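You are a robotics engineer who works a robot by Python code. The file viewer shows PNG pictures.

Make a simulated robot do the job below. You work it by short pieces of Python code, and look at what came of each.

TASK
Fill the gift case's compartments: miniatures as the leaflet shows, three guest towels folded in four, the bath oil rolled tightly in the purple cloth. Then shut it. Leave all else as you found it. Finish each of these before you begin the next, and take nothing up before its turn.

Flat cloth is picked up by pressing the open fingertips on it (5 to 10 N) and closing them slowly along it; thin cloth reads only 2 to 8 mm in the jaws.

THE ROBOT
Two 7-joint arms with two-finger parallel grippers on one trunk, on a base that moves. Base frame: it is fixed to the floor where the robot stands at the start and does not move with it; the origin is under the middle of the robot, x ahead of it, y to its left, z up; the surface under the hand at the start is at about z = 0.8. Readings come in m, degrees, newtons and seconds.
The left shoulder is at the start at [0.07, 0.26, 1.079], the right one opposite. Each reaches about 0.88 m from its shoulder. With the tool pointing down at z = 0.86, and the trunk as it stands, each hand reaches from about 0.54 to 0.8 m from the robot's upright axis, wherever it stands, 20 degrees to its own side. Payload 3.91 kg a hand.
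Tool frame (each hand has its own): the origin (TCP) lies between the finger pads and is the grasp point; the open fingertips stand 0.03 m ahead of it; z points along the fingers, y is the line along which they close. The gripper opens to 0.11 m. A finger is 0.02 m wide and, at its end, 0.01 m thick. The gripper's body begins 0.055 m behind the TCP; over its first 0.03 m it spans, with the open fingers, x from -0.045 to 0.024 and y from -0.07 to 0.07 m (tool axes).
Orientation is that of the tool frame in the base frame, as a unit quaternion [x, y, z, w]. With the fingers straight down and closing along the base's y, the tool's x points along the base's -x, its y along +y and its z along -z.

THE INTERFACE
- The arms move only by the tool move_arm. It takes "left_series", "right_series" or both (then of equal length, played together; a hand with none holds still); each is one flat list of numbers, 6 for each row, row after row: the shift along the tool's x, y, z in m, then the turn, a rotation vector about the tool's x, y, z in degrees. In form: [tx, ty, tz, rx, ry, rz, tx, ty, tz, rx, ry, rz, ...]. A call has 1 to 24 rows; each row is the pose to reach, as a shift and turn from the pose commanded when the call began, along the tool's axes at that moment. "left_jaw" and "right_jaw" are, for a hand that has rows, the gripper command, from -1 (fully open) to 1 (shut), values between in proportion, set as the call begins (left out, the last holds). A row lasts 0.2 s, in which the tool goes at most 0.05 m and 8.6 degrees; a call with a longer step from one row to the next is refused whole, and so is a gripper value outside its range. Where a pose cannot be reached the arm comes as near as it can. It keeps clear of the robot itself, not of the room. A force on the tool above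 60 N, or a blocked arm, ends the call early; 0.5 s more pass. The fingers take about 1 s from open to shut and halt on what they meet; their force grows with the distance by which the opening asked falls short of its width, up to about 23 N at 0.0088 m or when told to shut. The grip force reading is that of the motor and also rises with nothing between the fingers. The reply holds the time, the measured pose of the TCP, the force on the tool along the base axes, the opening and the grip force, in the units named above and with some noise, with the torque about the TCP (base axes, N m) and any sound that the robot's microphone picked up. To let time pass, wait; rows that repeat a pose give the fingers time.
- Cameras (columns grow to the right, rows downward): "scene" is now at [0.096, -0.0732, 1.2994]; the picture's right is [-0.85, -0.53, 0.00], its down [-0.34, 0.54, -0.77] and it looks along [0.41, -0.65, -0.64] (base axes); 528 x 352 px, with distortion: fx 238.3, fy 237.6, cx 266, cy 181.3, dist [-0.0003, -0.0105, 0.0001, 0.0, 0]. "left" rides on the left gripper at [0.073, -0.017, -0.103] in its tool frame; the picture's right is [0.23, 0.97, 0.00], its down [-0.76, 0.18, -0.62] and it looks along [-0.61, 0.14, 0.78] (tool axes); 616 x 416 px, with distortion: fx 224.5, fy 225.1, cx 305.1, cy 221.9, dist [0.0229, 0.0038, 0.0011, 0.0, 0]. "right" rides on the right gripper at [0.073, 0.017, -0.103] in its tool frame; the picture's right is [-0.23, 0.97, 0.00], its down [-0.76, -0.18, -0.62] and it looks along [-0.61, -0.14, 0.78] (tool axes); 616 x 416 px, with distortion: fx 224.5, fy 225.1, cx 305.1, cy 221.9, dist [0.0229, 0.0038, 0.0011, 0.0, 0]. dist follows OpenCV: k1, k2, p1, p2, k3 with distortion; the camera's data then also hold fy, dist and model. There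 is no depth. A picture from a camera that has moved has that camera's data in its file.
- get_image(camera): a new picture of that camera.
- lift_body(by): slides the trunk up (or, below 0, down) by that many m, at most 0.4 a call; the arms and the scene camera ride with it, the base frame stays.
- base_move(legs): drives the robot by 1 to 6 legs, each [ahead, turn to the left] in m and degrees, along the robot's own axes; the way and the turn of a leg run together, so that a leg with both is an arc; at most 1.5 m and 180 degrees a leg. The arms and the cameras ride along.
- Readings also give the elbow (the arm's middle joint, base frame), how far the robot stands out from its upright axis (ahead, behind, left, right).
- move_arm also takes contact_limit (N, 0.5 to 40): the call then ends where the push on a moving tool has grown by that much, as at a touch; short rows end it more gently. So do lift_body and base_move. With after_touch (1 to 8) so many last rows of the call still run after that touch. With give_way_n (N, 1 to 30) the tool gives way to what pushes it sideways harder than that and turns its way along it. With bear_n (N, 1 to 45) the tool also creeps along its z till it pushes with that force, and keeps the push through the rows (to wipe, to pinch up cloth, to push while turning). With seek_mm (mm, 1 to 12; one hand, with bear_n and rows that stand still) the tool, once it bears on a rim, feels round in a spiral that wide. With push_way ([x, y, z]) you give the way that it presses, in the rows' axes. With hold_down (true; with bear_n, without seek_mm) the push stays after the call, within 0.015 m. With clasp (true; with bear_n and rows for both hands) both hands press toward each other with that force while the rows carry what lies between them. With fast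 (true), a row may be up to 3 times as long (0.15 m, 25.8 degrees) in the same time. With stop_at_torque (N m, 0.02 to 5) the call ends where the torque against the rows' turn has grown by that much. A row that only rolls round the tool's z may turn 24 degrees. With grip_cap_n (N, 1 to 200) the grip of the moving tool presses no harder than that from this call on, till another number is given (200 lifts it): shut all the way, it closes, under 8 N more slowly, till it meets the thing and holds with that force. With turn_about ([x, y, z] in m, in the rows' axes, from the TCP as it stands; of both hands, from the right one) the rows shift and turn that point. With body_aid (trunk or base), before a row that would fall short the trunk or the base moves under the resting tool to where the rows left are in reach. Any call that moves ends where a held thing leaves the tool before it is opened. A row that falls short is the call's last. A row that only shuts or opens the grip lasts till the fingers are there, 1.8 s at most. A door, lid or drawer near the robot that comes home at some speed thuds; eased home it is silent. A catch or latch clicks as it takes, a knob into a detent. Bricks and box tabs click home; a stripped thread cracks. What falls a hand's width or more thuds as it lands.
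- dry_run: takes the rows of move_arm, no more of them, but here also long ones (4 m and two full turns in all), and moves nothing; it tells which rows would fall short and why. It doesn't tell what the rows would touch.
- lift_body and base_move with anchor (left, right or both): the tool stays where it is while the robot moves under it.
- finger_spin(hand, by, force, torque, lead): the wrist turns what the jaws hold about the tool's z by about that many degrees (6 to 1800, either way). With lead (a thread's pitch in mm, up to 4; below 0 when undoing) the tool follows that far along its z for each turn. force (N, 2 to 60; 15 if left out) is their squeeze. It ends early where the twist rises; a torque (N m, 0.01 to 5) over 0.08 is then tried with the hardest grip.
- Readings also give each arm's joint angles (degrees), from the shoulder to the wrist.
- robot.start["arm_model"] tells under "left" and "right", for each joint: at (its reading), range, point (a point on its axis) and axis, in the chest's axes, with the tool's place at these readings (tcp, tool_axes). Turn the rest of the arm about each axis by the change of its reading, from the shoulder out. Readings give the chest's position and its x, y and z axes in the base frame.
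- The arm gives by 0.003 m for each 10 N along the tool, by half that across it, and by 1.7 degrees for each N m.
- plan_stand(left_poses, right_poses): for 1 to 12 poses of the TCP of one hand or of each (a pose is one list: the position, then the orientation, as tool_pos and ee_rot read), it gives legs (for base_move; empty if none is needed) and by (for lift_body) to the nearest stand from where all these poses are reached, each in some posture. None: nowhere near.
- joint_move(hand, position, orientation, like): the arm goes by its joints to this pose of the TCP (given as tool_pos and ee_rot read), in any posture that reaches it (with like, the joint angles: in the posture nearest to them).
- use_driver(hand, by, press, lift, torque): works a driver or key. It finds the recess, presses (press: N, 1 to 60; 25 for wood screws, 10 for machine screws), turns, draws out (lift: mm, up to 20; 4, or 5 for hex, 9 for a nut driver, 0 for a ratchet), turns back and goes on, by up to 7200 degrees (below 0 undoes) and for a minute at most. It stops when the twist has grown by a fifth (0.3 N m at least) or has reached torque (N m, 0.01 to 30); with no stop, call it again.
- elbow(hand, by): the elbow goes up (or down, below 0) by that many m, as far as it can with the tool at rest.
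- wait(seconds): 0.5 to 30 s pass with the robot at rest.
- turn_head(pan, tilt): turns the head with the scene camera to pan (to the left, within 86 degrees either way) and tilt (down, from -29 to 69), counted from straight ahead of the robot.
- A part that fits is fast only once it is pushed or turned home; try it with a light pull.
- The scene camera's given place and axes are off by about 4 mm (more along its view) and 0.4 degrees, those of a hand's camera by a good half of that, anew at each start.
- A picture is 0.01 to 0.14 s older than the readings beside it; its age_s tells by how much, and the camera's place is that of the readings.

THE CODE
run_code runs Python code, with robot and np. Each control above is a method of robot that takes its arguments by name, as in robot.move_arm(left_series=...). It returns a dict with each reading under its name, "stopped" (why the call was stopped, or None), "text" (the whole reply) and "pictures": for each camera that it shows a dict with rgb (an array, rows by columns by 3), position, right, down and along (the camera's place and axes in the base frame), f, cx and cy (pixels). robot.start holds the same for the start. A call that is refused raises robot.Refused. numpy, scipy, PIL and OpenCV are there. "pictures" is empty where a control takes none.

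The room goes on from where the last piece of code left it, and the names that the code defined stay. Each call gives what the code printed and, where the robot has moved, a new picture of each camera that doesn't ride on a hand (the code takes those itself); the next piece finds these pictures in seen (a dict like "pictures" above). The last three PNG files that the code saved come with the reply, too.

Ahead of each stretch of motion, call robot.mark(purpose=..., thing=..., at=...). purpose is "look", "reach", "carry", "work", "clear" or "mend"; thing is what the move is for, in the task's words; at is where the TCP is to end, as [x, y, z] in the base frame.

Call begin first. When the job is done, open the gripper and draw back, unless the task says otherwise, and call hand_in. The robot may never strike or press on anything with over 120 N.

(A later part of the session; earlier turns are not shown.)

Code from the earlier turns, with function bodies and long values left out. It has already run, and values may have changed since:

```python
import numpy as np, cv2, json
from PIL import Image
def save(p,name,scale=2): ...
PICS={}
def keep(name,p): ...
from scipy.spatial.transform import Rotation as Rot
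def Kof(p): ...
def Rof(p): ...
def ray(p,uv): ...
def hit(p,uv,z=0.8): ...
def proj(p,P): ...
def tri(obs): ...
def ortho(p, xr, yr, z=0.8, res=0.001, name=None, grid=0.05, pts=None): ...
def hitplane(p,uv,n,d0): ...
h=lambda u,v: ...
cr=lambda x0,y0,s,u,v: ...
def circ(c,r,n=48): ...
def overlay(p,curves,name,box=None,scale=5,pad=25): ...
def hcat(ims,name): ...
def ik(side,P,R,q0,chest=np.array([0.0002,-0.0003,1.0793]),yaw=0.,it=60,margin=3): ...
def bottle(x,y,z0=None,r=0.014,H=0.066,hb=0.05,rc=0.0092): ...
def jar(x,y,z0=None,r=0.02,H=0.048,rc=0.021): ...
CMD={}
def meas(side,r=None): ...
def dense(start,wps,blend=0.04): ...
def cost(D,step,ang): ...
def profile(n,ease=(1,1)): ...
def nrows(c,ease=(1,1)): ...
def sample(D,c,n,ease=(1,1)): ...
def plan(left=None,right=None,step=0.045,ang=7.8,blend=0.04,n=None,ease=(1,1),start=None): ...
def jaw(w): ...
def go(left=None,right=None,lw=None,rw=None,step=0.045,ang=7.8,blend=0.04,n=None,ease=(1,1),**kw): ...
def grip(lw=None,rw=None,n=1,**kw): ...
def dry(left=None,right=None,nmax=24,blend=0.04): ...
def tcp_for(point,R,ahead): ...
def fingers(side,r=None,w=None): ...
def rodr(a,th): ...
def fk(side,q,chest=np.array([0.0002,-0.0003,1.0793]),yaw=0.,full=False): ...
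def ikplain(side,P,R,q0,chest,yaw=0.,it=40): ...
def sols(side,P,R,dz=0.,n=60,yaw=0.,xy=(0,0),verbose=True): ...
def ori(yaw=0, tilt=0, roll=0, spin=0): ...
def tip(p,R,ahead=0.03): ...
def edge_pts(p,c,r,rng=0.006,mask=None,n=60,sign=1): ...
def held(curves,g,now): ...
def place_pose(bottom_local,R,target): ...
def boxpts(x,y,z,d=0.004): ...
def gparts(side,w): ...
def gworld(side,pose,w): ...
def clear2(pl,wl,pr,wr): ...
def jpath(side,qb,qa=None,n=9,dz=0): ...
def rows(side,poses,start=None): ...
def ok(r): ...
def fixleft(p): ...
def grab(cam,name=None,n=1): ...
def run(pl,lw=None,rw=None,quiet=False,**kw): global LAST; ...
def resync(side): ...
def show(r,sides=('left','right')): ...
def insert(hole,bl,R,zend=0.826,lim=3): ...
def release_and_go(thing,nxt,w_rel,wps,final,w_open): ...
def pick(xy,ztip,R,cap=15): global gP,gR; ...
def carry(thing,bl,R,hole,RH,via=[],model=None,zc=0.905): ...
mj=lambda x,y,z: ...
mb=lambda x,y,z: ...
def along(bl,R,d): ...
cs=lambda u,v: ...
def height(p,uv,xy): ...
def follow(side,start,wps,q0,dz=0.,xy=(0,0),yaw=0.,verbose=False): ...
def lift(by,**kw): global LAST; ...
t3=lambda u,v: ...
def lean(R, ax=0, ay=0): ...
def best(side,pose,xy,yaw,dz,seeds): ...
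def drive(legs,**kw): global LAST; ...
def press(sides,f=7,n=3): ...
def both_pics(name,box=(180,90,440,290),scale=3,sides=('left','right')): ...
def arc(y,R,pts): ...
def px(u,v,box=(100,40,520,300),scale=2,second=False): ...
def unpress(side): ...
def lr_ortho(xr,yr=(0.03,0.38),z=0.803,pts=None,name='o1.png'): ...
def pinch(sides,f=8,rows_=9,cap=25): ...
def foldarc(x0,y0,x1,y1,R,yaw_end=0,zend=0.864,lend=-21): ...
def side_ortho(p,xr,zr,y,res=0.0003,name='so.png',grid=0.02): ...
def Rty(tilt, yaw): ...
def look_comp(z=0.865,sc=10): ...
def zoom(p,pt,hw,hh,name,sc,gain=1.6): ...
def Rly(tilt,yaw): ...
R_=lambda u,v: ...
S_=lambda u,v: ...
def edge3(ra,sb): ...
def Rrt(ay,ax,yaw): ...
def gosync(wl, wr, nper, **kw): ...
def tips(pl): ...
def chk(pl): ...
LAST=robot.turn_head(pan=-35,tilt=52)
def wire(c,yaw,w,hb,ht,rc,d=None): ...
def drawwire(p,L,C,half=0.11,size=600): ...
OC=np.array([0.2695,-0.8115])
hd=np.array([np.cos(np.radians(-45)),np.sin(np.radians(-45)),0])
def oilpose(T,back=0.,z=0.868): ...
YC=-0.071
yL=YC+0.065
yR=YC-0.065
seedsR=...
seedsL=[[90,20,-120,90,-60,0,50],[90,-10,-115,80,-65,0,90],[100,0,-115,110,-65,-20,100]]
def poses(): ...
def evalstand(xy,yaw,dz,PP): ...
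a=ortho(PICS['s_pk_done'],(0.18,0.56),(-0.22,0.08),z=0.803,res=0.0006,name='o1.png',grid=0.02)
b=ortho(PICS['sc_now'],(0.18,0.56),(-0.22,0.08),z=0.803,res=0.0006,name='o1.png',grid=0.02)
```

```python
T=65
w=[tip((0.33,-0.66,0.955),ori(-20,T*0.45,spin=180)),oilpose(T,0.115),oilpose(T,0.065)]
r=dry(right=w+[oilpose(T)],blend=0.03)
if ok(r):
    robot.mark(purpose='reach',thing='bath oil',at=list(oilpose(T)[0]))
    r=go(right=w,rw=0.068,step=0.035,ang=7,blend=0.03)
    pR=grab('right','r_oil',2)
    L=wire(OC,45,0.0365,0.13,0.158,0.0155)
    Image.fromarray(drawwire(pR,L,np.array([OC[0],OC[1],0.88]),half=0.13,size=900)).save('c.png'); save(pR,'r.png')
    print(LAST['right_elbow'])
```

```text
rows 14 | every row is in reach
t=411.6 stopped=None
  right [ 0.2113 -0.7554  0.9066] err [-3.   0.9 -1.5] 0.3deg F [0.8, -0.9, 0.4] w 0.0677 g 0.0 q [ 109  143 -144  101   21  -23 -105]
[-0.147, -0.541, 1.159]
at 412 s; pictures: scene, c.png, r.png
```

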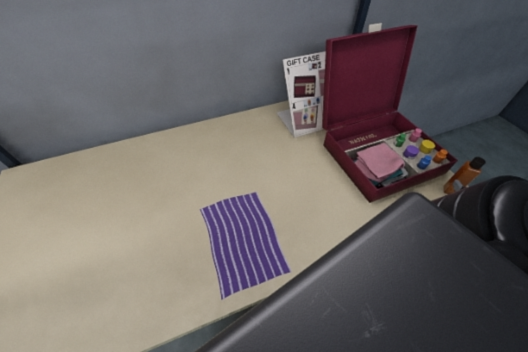

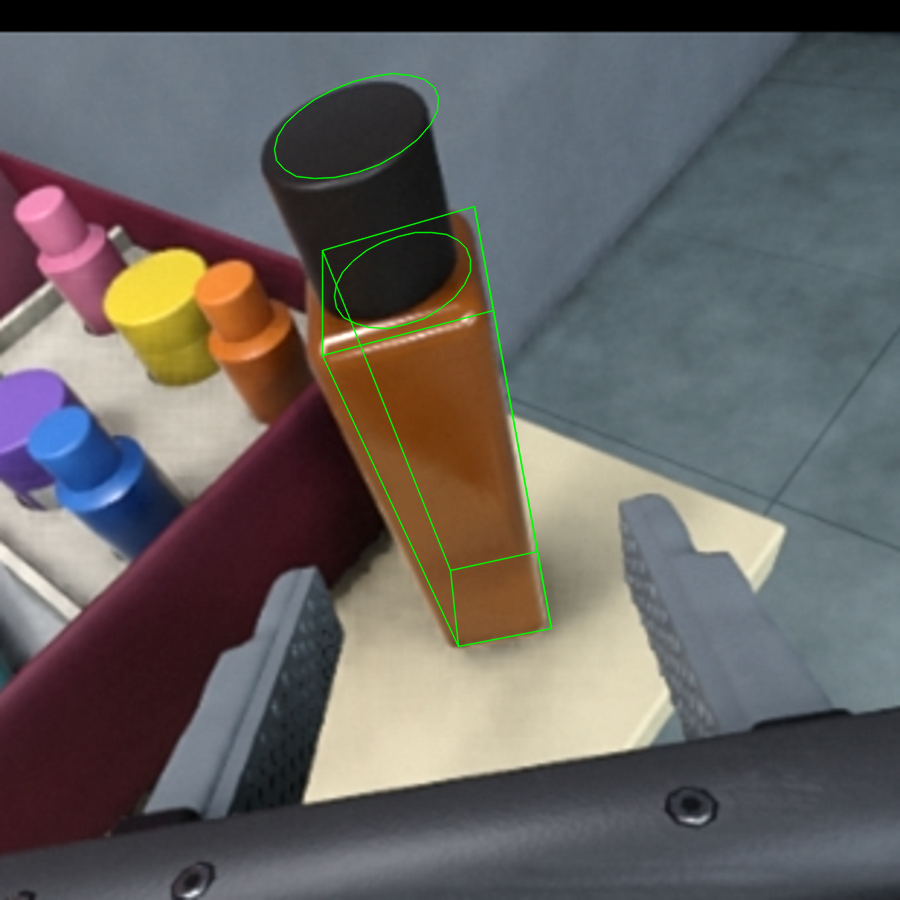

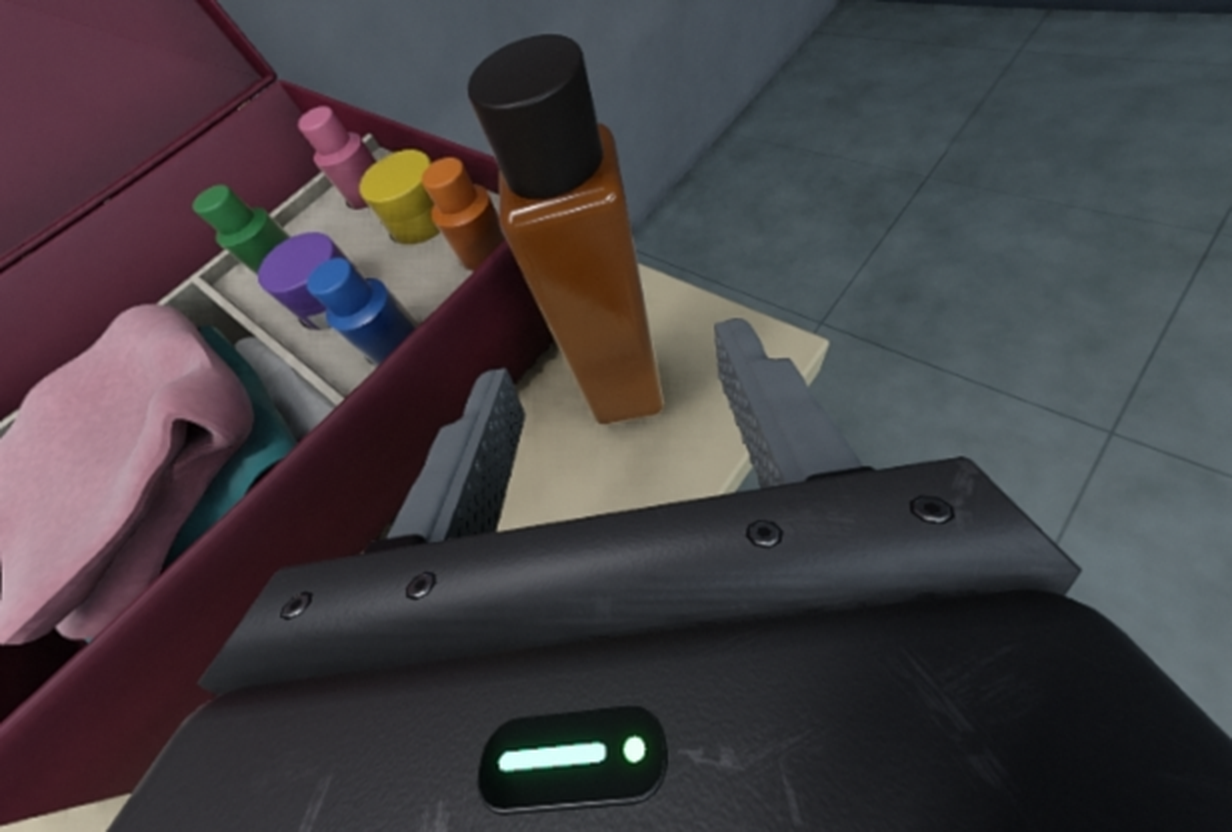

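```python
grab('scene','s_lid',8)
OC=np.array([0.2695,-0.8115])+0.002*np.array([0.707,0.707])
Pg,Rg=oilpose(T); off=np.array([0.0025,-0.0007,0.001])
r=go(right=[(Pg+off,Rg)],step=0.02)
r=grip(rw=0,n=2,grip_cap_n=20)
Pm,Rm=meas('right')
OIL_BASE=Rm.T@(np.array([OC[0],OC[1],0.8])-Pm); OIL_R=Rm.T@np.array([hd,[0.7071,0.7071,0],[0,0,1]]).T
print(OIL_BASE,OIL_R)
pR=grab('right',None,2); save(pR,'r.png')
```

```text
t=413.1 stopped=None
  right [ 0.2582 -0.7967  0.8799] err [-1.6  0.5 -1.8] 0.2deg F [0.9, -0.9, 0.6] w 0.0677 g 0.1 q [ 118  136 -148   88   17  -20 -102]
t=414.6 stopped=None
  right [ 0.2576 -0.7965  0.8801] err [-2.2  0.7 -1.6] 0.2deg F [1.2, -1.3, 1.4] w 0.0399 g 19.0 q [ 118  137 -147   88   16  -19 -102]
[-0.0646  0.      0.0511] [[ 0.4227 -0.0005  0.9063]
 [-0.0036 -1.      0.0011]
 [ 0.9063 -0.0037 -0.4227]]
at 415 s; pictures: scene, r.png
```

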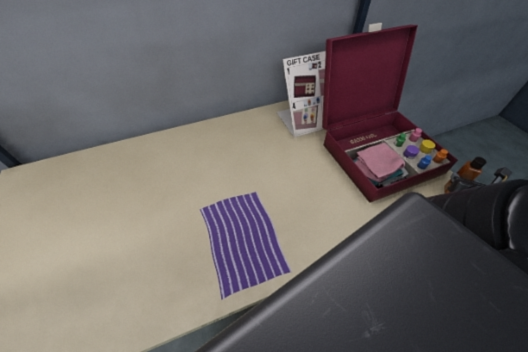

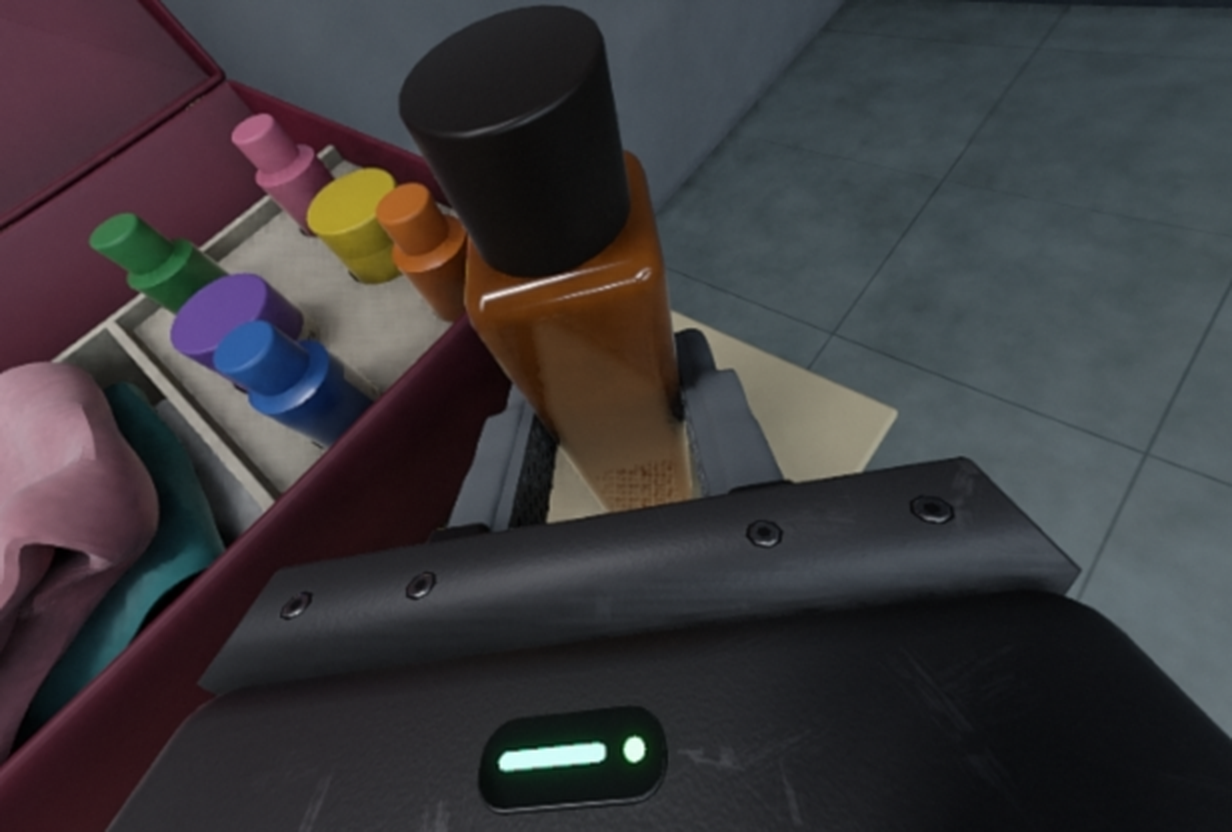

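```python
Wb=np.array([[0,0,-1.],[1,0,0],[0,-1,0]]).T
Rlay=Rot.from_matrix(Wb@OIL_R.T).as_matrix()
XB=0.412; YB=-0.073
def laypose(dz): return place_pose(OIL_BASE,Rlay,(XB,YB+0.079,0.8035+0.021+dz))
print(laypose(0)[0],Rlay[:,2])
w=[(Pg+np.array([0,0,0.06]),Rg),tip((0.28,-0.74,0.985),ori(-45,58,spin=180)),tip((0.37,-0.55,0.985),ori(-55,28,spin=180)),tip((0.43,-0.30,0.94),ori(-78,-5,spin=180)),laypose(0.06),laypose(0.025)]
r=dry(right=w+[laypose(0)],blend=0.04)
pl=plan(right=w,step=0.035,ang=6,blend=0.04)
for P,R in pl['right'][::2]: print(np.round(P+R@OIL_BASE,3),np.round(P+R@(OIL_BASE+OIL_R[:,2]*0.158),3))
```

```text
[ 0.4122 -0.0741  0.8435] [-0.0037  0.4227 -0.9063]
rows 22 | right hand would fall short: row 18, 19, 20, 21, 22 (row 18: joint 1, 2 at its end (1 is at the shoulder); short by 0.008 m and 1.0 degrees; another posture of the arm reaches the last pose; with body_aid the robot looks for a place from which the rows are in reach)
[ 0.273 -0.81   0.819] [ 0.272 -0.811  0.977]
[ 0.27  -0.784  0.879] [ 0.274 -0.789  1.036]
[ 0.273 -0.723  0.914] [ 0.288 -0.739  1.071]
[ 0.294 -0.652  0.923] [ 0.324 -0.689  1.073]
[ 0.318 -0.582  0.928] [ 0.362 -0.64   1.069]
[ 0.342 -0.51   0.934] [ 0.395 -0.589  1.06 ]
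[ 0.361 -0.434  0.931] [ 0.413 -0.535  1.04 ]
[ 0.38  -0.358  0.927] [ 0.427 -0.479  1.018]
[ 0.401 -0.283  0.925] [ 0.439 -0.42   0.994]
[ 0.415 -0.21   0.92 ] [ 0.443 -0.358  0.969]
[ 0.414 -0.141  0.909] [ 0.434 -0.294  0.942]
[ 0.413 -0.072  0.897] [ 0.424 -0.229  0.915]
[ 0.412 -0.006  0.883] [ 0.414 -0.164  0.886]
[0.412 0.006 0.85 ] [ 0.412 -0.152  0.85 ]
at 415 s; pictures: scene
```

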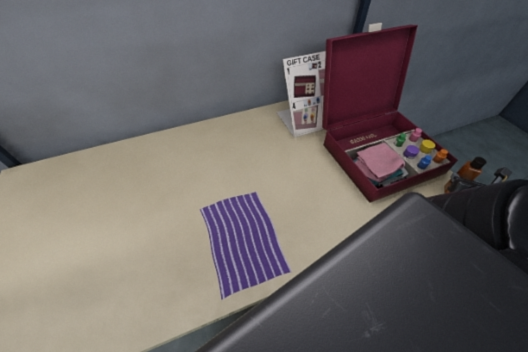

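```python
def trypath(w):
    r=dry(right=w+[laypose(0)],blend=0.04); return ok(r)
cands=[
[(Pg+np.array([0,0,0.06]),Rg),tip((0.30,-0.75,0.985),ori(-45,50,spin=180)),tip((0.41,-0.62,0.975),ori(-50,12,spin=180)),tip((0.46,-0.42,0.94),ori(-70,-8,spin=180)),tip((0.45,-0.2,0.91),ori(-88,-20,spin=180)),laypose(0.05),laypose(0.025)],
[(Pg+np.array([0,0,0.06]),Rg),tip((0.30,-0.75,0.985),ori(-45,50,spin=180)),tip((0.41,-0.62,0.975),ori(-50,12,spin=180)),tip((0.44,-0.40,0.93),ori(-70,0,spin=180)),tip((0.43,-0.15,0.90),ori(-88,-8,spin=180)),laypose(0.05),laypose(0.025)],
]
for w in cands: print(trypath(w))
sols('right',*laypose(0),dz=0.197,yaw=13.2,xy=(-0.069,-0.008),n=30);
```

```text
rows 23 | right hand would fall short: row 10 (row 10: joint 5 at its end (1 is at the shoulder); short by 0.014 m and 2.0 degrees; another posture of the arm reaches the last pose; with body_aid the robot looks for a place from which the rows are in reach)
False
rows 23 | every row is in reach
True
   q [ 38  35 -48 105 -81 -26  58] elbow [ 0.31 -0.39  1.03] margin 3
   q [  71   42 -104  108  -43  -14   70] elbow [ 0.39 -0.4   1.17] margin 35
   q [  87   35 -131  110  -24  -11   77] elbow [ 0.42 -0.36  1.24] margin 15
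   q [ 94 -20 146 107  60 -19 107] elbow [ 0.39 -0.05  1.28] margin 1
at 415 s; pictures: scene
```

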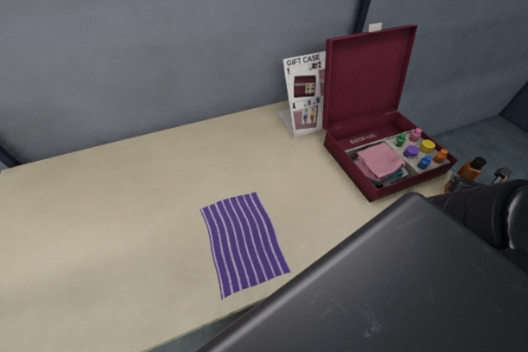

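```python
w=cands[1]; pl=plan(right=w,step=0.035,ang=6,blend=0.04)
corn=np.array([OIL_BASE+OIL_R@np.array([a,b,c]) for a in(-.02,.02) for b in(-.02,.02) for c in(0,0.158)])
mn=9
for P,R in pl['right']:
    Q=P+corn@R.T; m=(Q[:,0]>0.32)&(Q[:,1]<-0.50)
    if m.any(): mn=min(mn,Q[m,2].min())
print('lowest over case',mn)
if mn>0.91:
    robot.mark(purpose='carry',thing='bath oil',at=list(laypose(0)[0]))
    r=run(pl)
    LAST=robot.turn_head(pan=-15,tilt=60)
    ps=grab('scene',None,3); pR=grab('right',None,2)
    zoom(ps,(0.39,-0.07,0.82),80,70,'c2.png',6,gain=1.1); save(pR,'r.png')
    ortho(pR,(0.18,0.56),(-0.22,0.08),z=0.803,res=0.0006,name='o1.png',grid=0.02)
```

```text
lowest over case 0.9141189524890859
t=421.6 stopped=None
  right [ 0.4117 -0.0742  0.8673] err [-0.5 -0.1 -1.2] 0.2deg F [0.4, -0.1, -3.6] w 0.0399 g 19.2 q [ 71  43 -99 111 -48 -15  71]
at 423 s; pictures: scene, c2.png, r.png, o1.png
```

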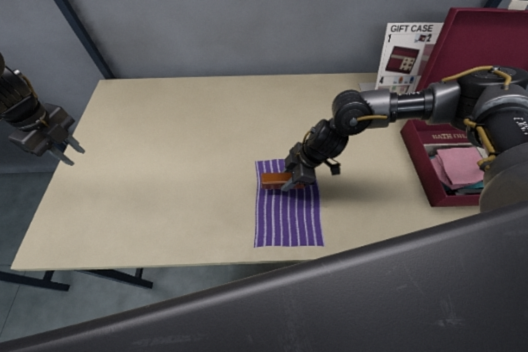

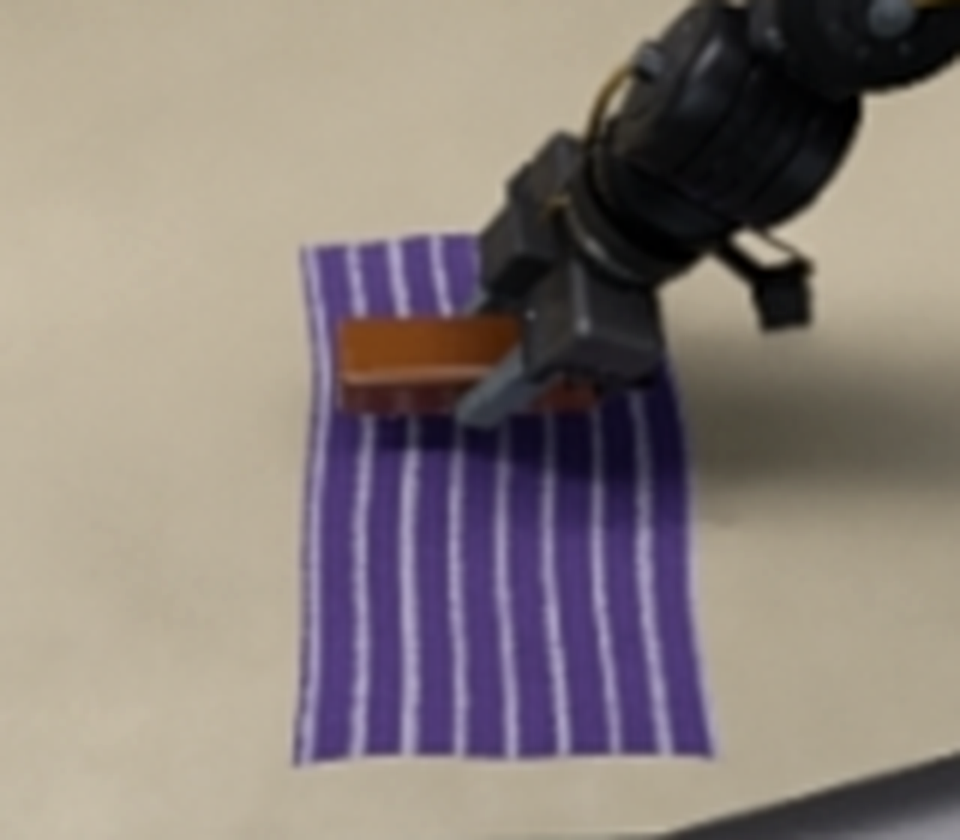

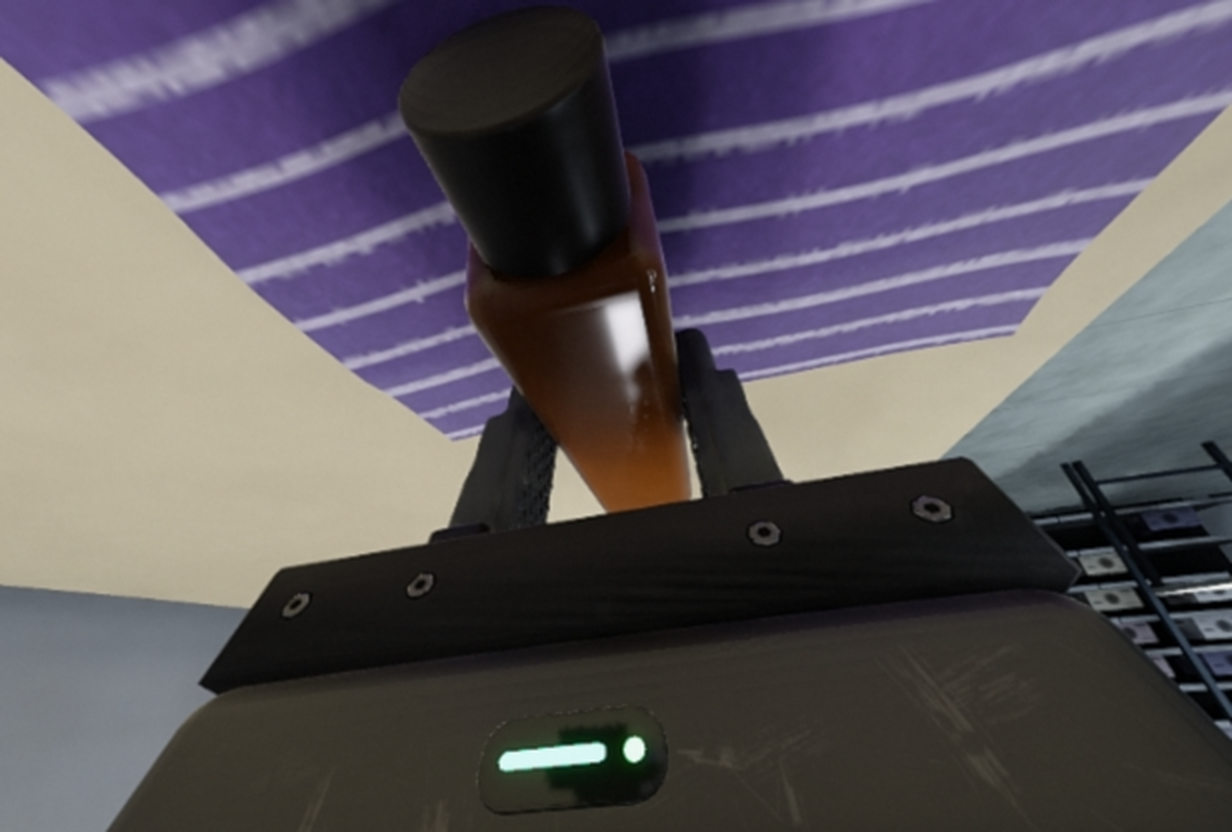

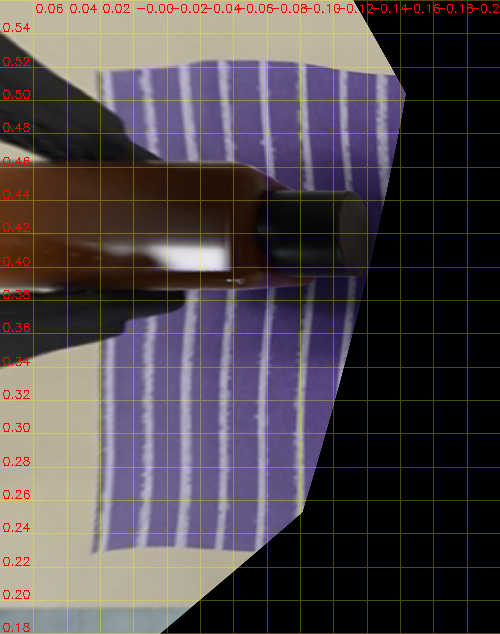

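```python
r=go(right=[laypose(-0.006)],step=0.006,ease=(0,0),contact_limit=4)
Pm,Rm=meas('right'); print(Pm+Rm@OIL_BASE)
```

```text
t=424.6 stopped=None
  right [ 0.4115 -0.0739  0.8377] err [-0.7  0.2  0.2] 0.1deg F [0.7, 0.1, -0.9] w 0.0399 g 18.7 q [  67   42 -100  107  -46  -15   67]
[0.4113 0.0062 0.8187]
at 425 s; pictures: scene
```

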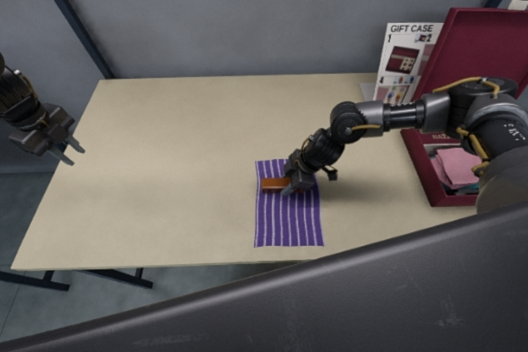

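```python
robot.mark(purpose='clear',thing='bath oil',at=[0.45,-0.09,0.92])
grip(rw=0.06,n=1,grip_cap_n=200,quiet=True)
P0,R0_=CMD['right']
r=go(right=[(P0+np.array([0,-0.012,0.04]),R0_),tip((0.46,-0.075,0.89),lean(ori(98),0,8))],step=0.03,blend=0.02)
robot.mark(purpose='reach',thing='purple cloth',at=[0.50,-0.135,0.88])
drive([[0,-10]])
ps=grab('scene',None,4); pR=grab('right',None,2)
a=ortho(ps,(0.18,0.56),(-0.22,0.08),z=0.803,res=0.0006,name='o1.png',grid=0.02)
b=ortho(pR,(0.18,0.56),(-0.22,0.08),z=0.803,res=0.0006,name='o1.png',grid=0.02)
hcat([a,b],'o1.png'); save(pR,'r.png')
```

```text
t=426.5 stopped=None
  right [ 0.4586 -0.0795  0.9193] err [-1.4 -0.3 -0.4] 0.3deg F [0.5, 0.1, -0.3] w 0.0601 g 0.0 q [  84   32 -102  104  -69   -8   76]
t=428.1 stopped=None
  left [0.4951 0.3887 1.0084] err [0. 0. 0.] 0.1deg F [-0.8, 0.2, 0.3] w 0.0297 g 0.0 q [ 106   36 -124   82  -68   15   12]
  right [ 0.4391 -0.1684  0.9183] err [0. 0. 0.] 0.2deg F [0.5, -0.2, -0.2] w 0.0601 g 0.1 q [  84   32 -102  104  -69   -8   76]
base [-0.0659, -0.006, 3.3] chest [-0.069, -0.0091, 1.2803] 3.4169296557615967
at 428 s; pictures: scene, o1.png, r.png
```

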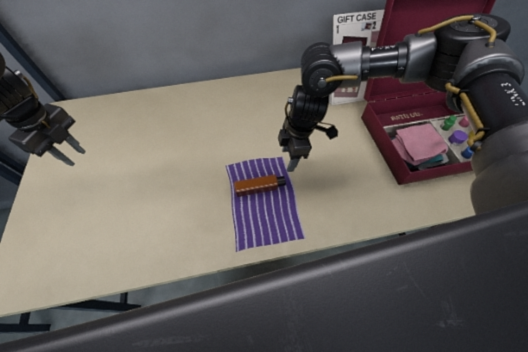

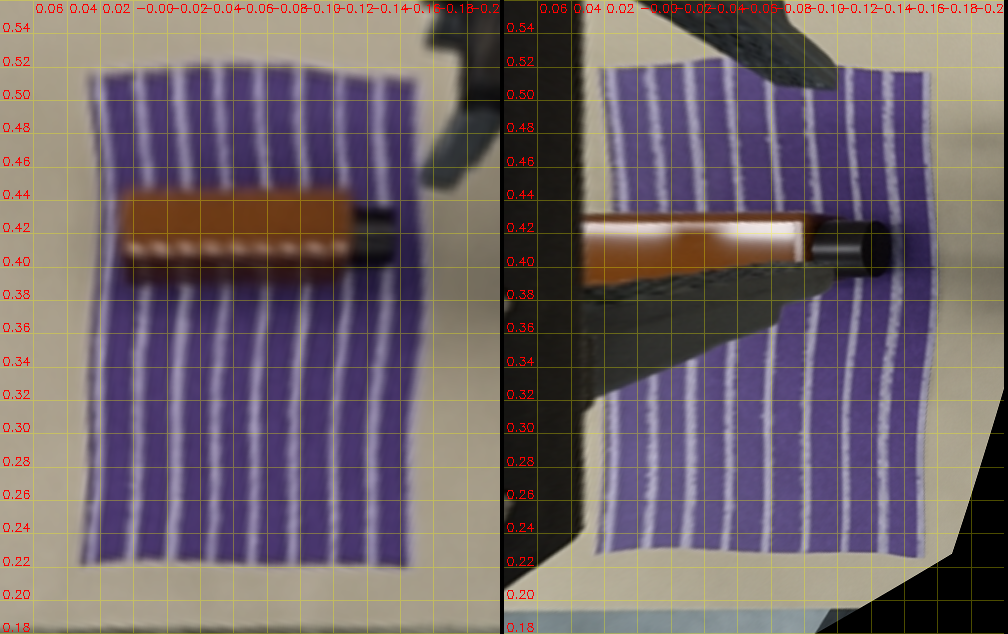

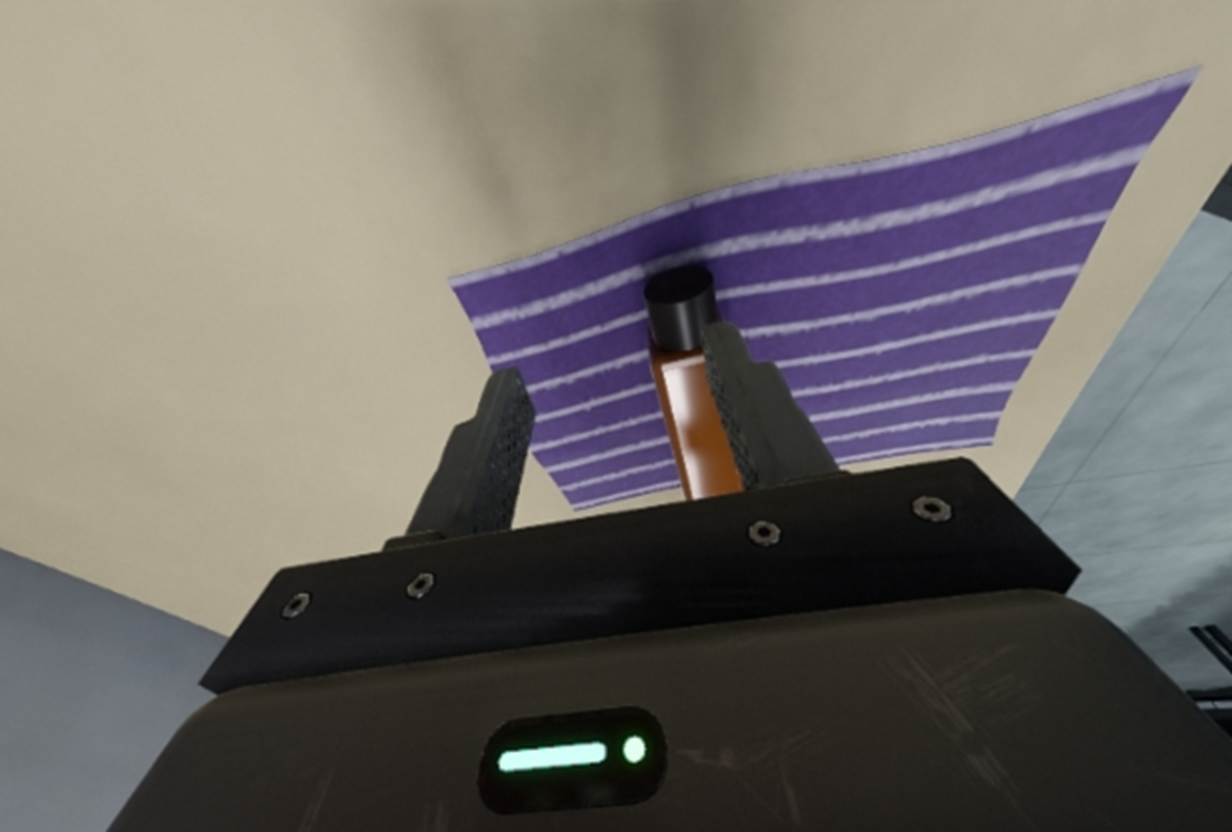

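```python
yL=-0.012; yR=-0.135; RL=ori(-90); RR=ori(90)
wl=[tip((0.50,0.12,0.90),ori(-98)),tip((0.502,yL,0.85),RL),tip((0.502,yL,0.825),RL)]
wr=[tip((0.485,-0.145,0.87),RR),tip((0.500,yR,0.85),RR),tip((0.500,yR,0.825),RR)]
r=dry(left=wl+[tip((0.502,yL,0.803),RL)],right=wr+[tip((0.500,yR,0.803),RR)],blend=0.03)
if ok(r):
    robot.mark(purpose='reach',thing='purple cloth',at=[0.502,yL,0.835])
    r=go(left=wl,right=wr,lw=0.026,rw=0.026,step=0.04,blend=0.03)
    pL_,pR_=lr_ortho((0.38,0.56),yr=(-0.20,0.06),z=0.802,pts=[(0.502+0.013,yL),(0.502-0.013,yL),(0.513,yR),(0.487,yR)])
    both_pics('b.png',box=(100,20,520,300),scale=2)
```

```text
rows 12 | every row is in reach
t=431.1 stopped=None
  left [ 0.5009 -0.0109  0.8545] err [-1.1  1.1 -0.5] 0.2deg F [-0.4, -0.2, 0.3] w 0.0257 g 0.0 q [  80  -17 -118   43  -66   11   60]
  right [ 0.5001 -0.1343  0.8552] err [0.1 0.7 0.2] 0.4deg F [0.7, -0.5, -0.4] w 0.0257 g 0.0 q [  80   16 -107   75  -69   -4   64]
at 431 s; pictures: scene, o1.png, b.png
```

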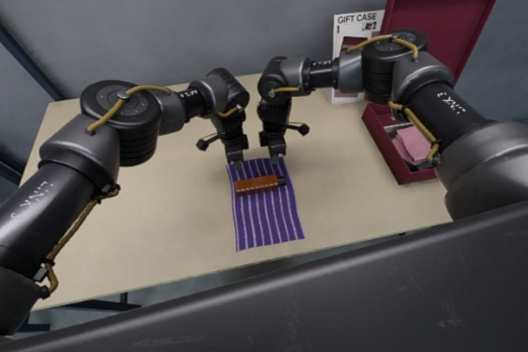

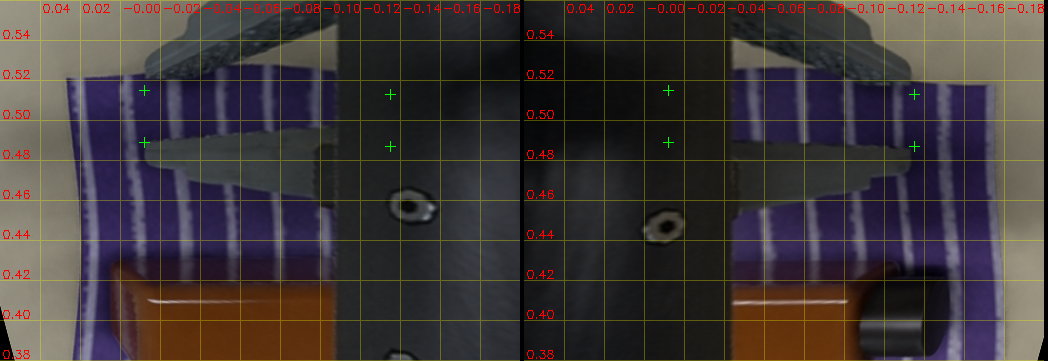

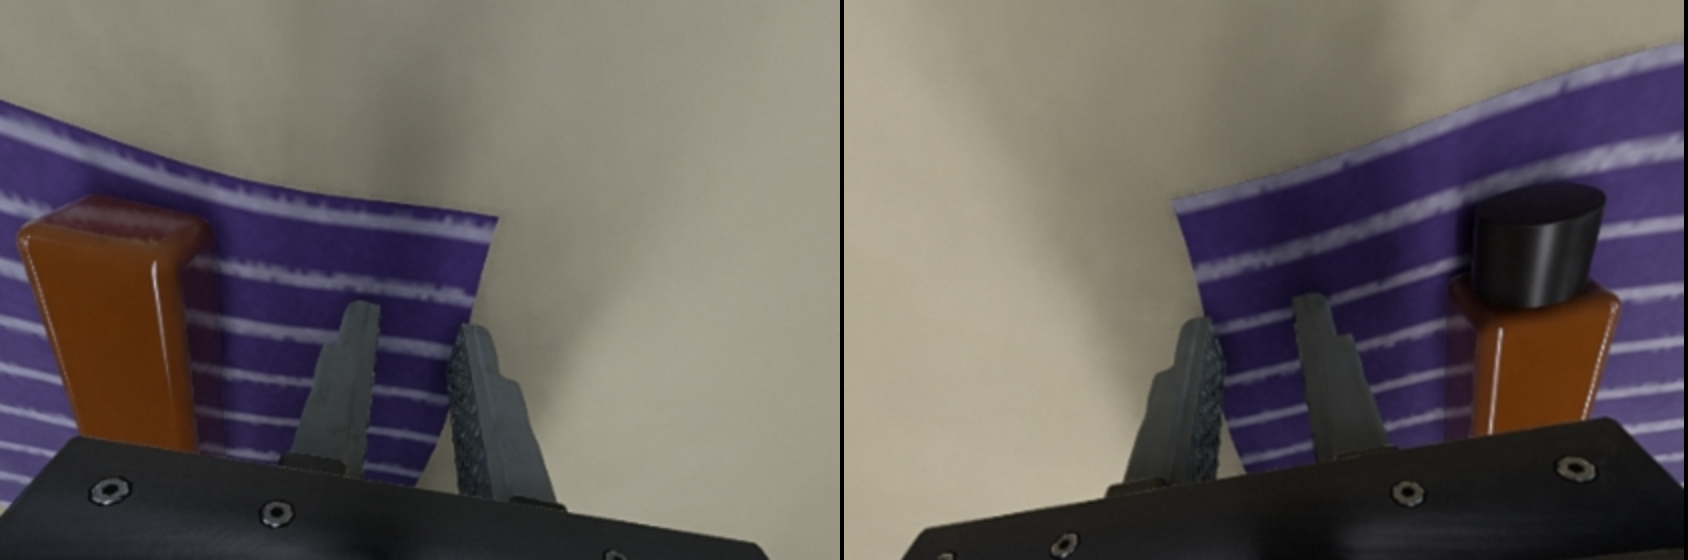

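```python
r=go(left=[tip((0.5045,yL,0.806),RL)],right=[tip((0.500,yR,0.806),RR)],step=0.015,quiet=True)
robot.mark(purpose='work',thing='purple cloth',at=[0.5045,yL,0.832])
r=pinch(('left','right'),f=8,cap=25)
pL_,pR_=lr_ortho((0.36,0.56),yr=(-0.20,0.06),z=0.802)
both_pics('b.png',box=(100,20,520,300),scale=2)
```

```text
t=432.8 stopped=None
  left [ 0.5034 -0.0112  0.831 ] err [0. 0. 0.] 0.4deg F [0.3, -0.5, 4.9] w 0.0257 g 0.0 q [  77  -19 -121   35  -64   14   57]
  right [ 0.4999 -0.1344  0.8311] err [0. 0. 0.] 0.4deg F [1.5, -0.7, 5.0] w 0.0257 g 0.1 q [  78   15 -108   72  -66   -5   61]
t=439.7 stopped=None
  left [ 0.5035 -0.0114  0.831 ] err [0. 0. 0.] 0.5deg F [-0.1, 0.3, 6.7] w 0.0017 g 23.2 q [  77  -20 -121   34  -64   14   57]
  right [ 0.4996 -0.1339  0.8311] err [0. 0. 0.] 0.5deg F [0.3, 0.2, 8.7] w 0.0059 g 3.4 q [  78   15 -108   72  -66   -5   61]
at 440 s; pictures: scene, o1.png, b.png
```

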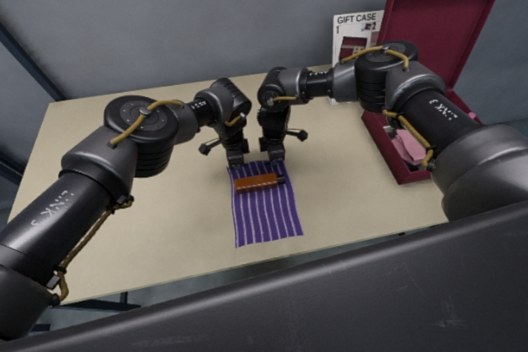

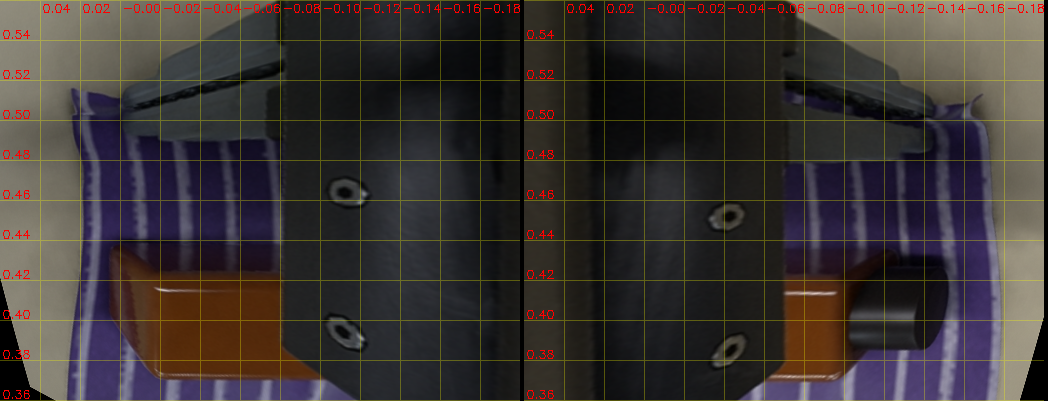

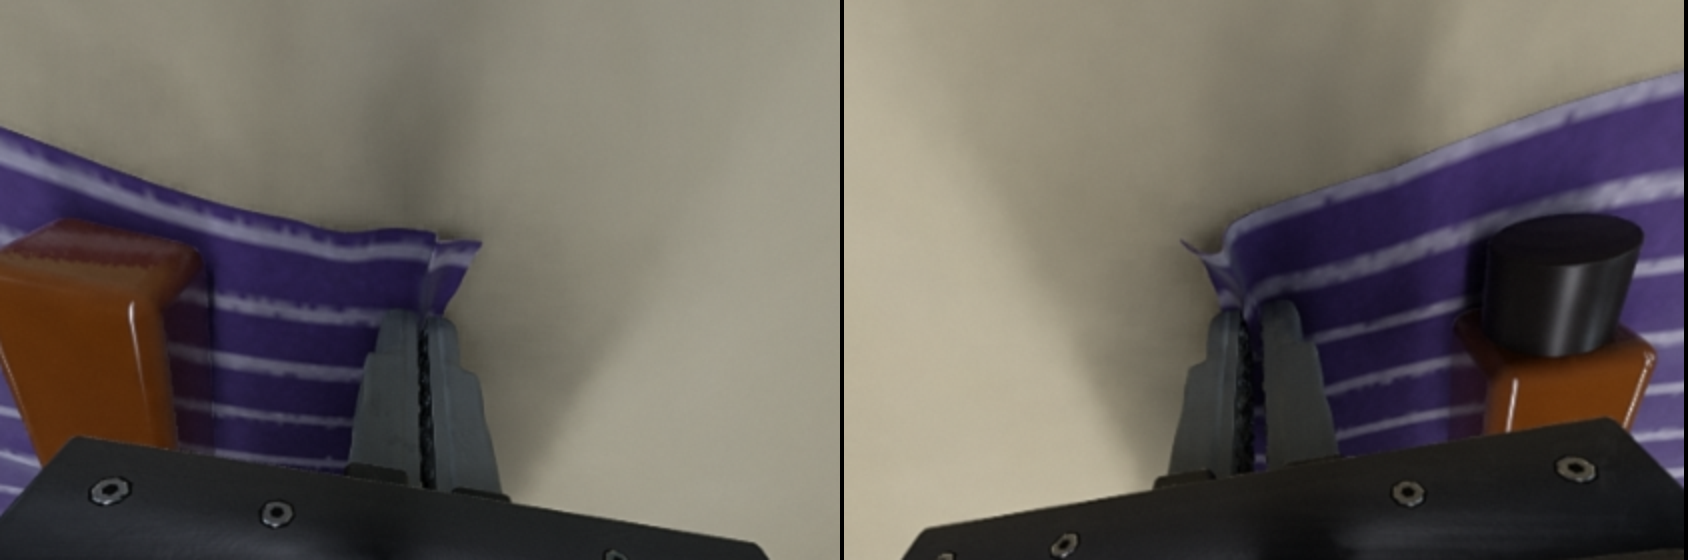

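```python
robot.mark(purpose='mend',thing='purple cloth',at=list(CMD['right'][0]))
P,R=CMD['right']; CMD['right']=(P+np.array([0,0,0.001]),R)
r=grip(rw=0.011,n=1,grip_cap_n=200)
r=grip(rw=0,n=2)
both_pics('b.png',box=(180,90,440,290),scale=3)
```

```text
t=440.9 stopped=None
  right [ 0.5004 -0.1339  0.8312] err [0.8 0.  1.7] 0.5deg F [0.2, 0.1, 1.3] w 0.0106 g 0.1 q [  78   15 -108   72  -66   -5   61]
t=441.8 stopped=None
  right [ 0.5003 -0.1337  0.8313] err [0.7 0.2 1.8] 0.5deg F [0.2, 0.7, 1.6] w 0.002 g 22.7 q [  78   15 -108   72  -66   -5   61]
at 442 s; pictures: scene, b.png
```

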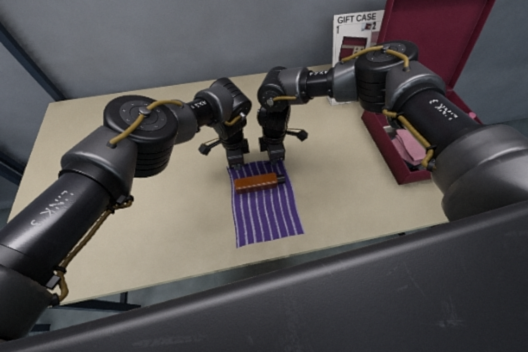

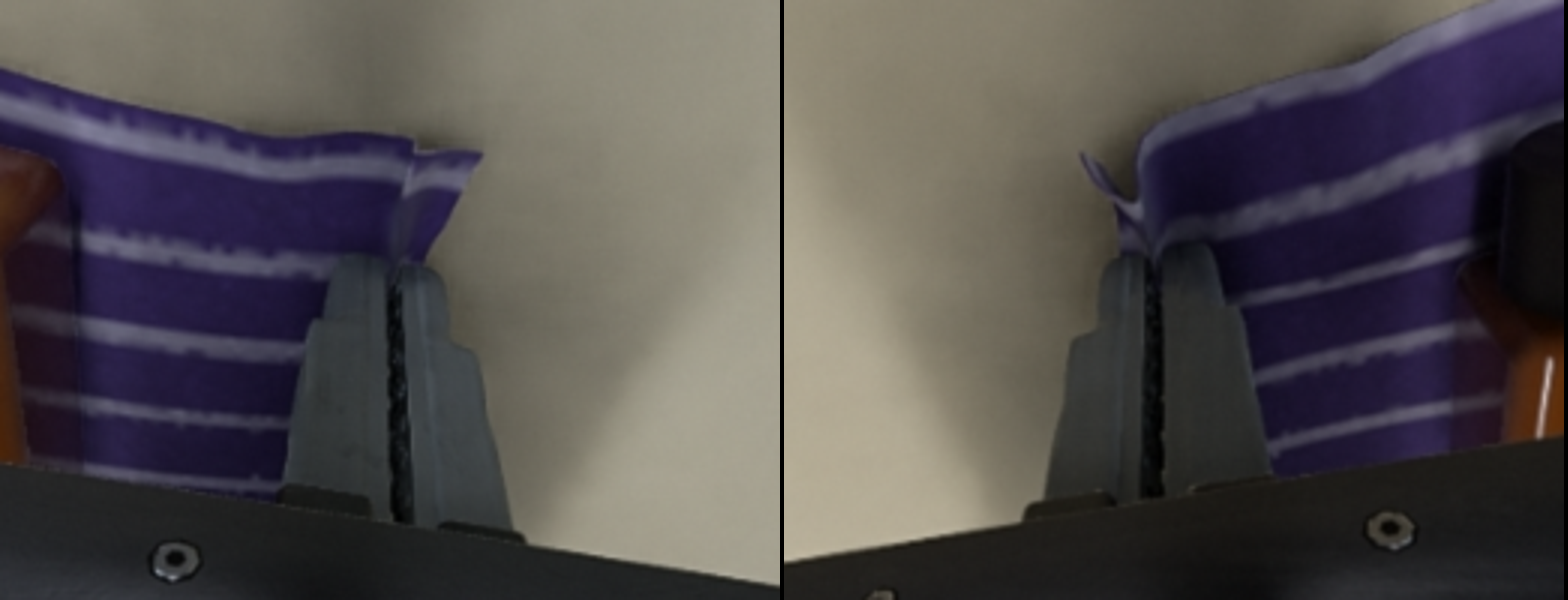

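```python
pts=[(0.494,0.826,6),(0.472,0.851,16),(0.443,0.864,28),(0.424,0.861,37),(0.417,0.857,41)]
wl=[tip((x+0.002,yL,z),lean(RL,a,-a*0.28)) for x,z,a in pts]
wr=[tip((x-0.001,yR+0.001,z),lean(RR,a,a*0.1)) for x,z,a in pts]
pl=gosync(wl,wr,3); r=chk(pl)
if ok(r):
    robot.mark(purpose='work',thing='purple cloth',at=list(wr[-1][0]))
    r=run(pl)
    ps=grab('scene',None,3); zoom(ps,(0.42,-0.07,0.83),50,40,'c2.png',9,gain=1.1)
    both_pics('b.png',box=(140,40,480,300),scale=2)
```

```text
left max step 0.02 deg 6.7
right max step 0.02 deg 6.5
span [0.122 0.122 0.122 0.122 0.122 0.122 0.122 0.122 0.122 0.122 0.122 0.122 0.122 0.122 0.122]
every row is in reach
t=445.5 stopped=None
  left [ 0.3998 -0.006   0.8778] err [ 0.1  0.  -1.4] 0.3deg F [-0.3, -1.1, 0.8] w 0.0017 g 22.8 q [  79   -2 -119  106  -60  -60   96]
  right [ 0.3971 -0.1359  0.8765] err [ 0.7  0.2 -3.1] 0.1deg F [0.8, 0.4, -0.5] w 0.002 g 23.0 q [  84    8 -134  122  -77  -65  128]
at 450 s; pictures: scene, c2.png, b.png
```

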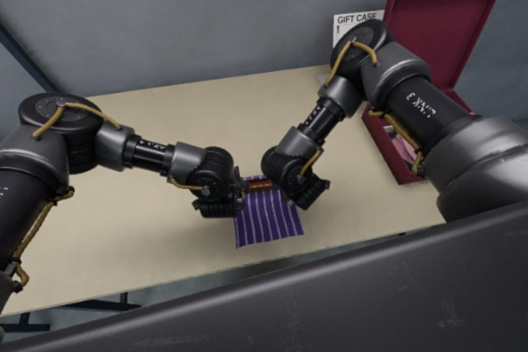

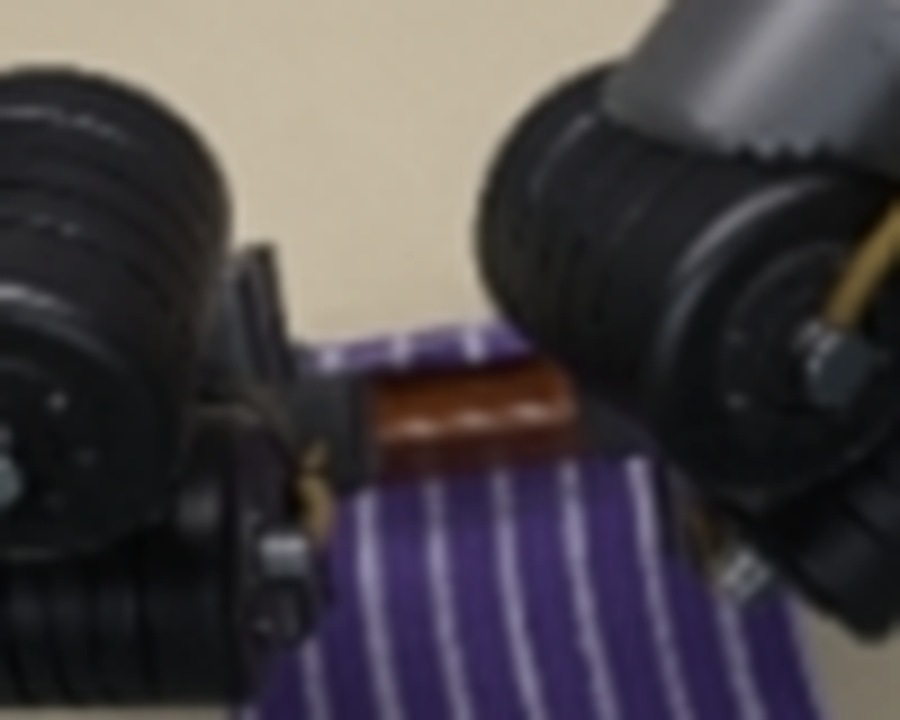

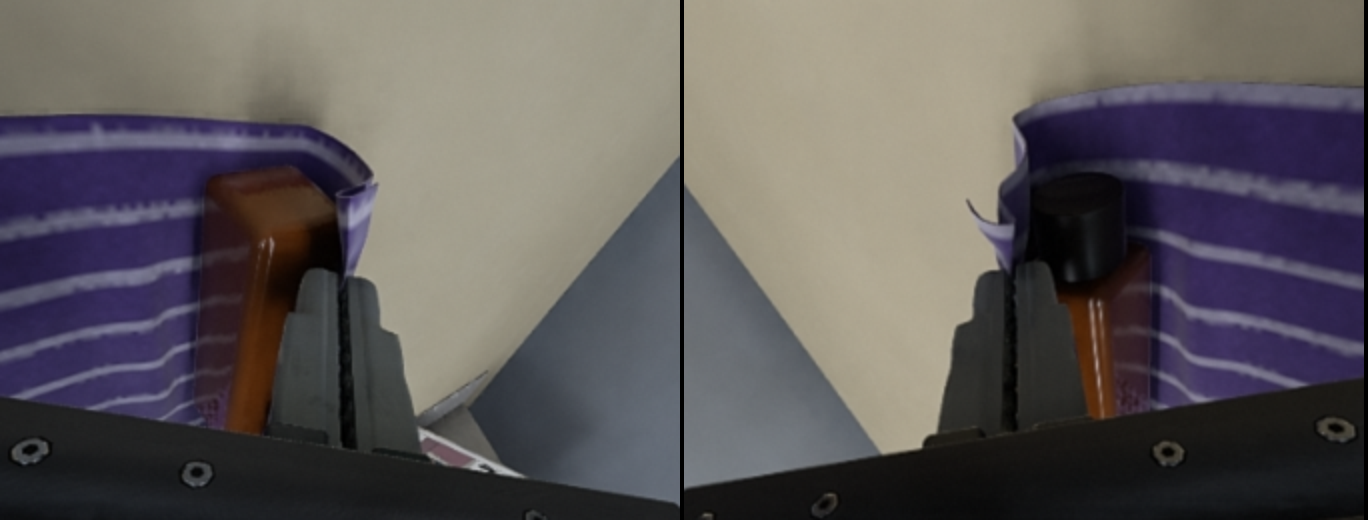

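```python
robot.mark(purpose='clear',thing='purple cloth',at=[0.35,yR,0.90])
grip(lw=0.013,rw=0.013,n=1,grip_cap_n=200,quiet=True)
pts=[(0.40,0.860,41),(0.38,0.866,38),(0.355,0.878,28)]
wl=[tip((x+0.002,yL,z),lean(RL,a,-a*0.28)) for x,z,a in pts]
wr=[tip((x-0.001,yR+0.001,z+0.002),lean(RR,a,a*0.1)) for x,z,a in pts]
pl=gosync(wl,wr,3); r=chk(pl)
if ok(r):
    r=run(pl)
    ps=grab('scene',None,3); zoom(ps,(0.42,-0.07,0.83),50,40,'c2.png',9,gain=1.1)
    both_pics('b.png',box=(180,60,540,300),scale=2)
```

```text
left max step 0.011 deg 4.0
right max step 0.011 deg 3.8
span [0.122 0.122 0.122 0.122 0.122 0.122 0.122 0.122 0.122]
every row is in reach
t=453.8 stopped=None
  left [ 0.3433 -0.0074  0.9033] err [ 0.3  0.5 -0.9] 0.2deg F [-0.6, 0.1, 0.2] w 0.0129 g 0.0 q [  84   -7 -115  114  -76  -44  118]
  right [ 0.3401 -0.1354  0.9035] err [ 0.2  0.1 -3. ] 0.3deg F [0.7, -0.3, -0.3] w 0.0129 g 0.1 q [  94    2 -137  133  -70  -51  136]
at 454 s; pictures: scene, c2.png, b.png
```

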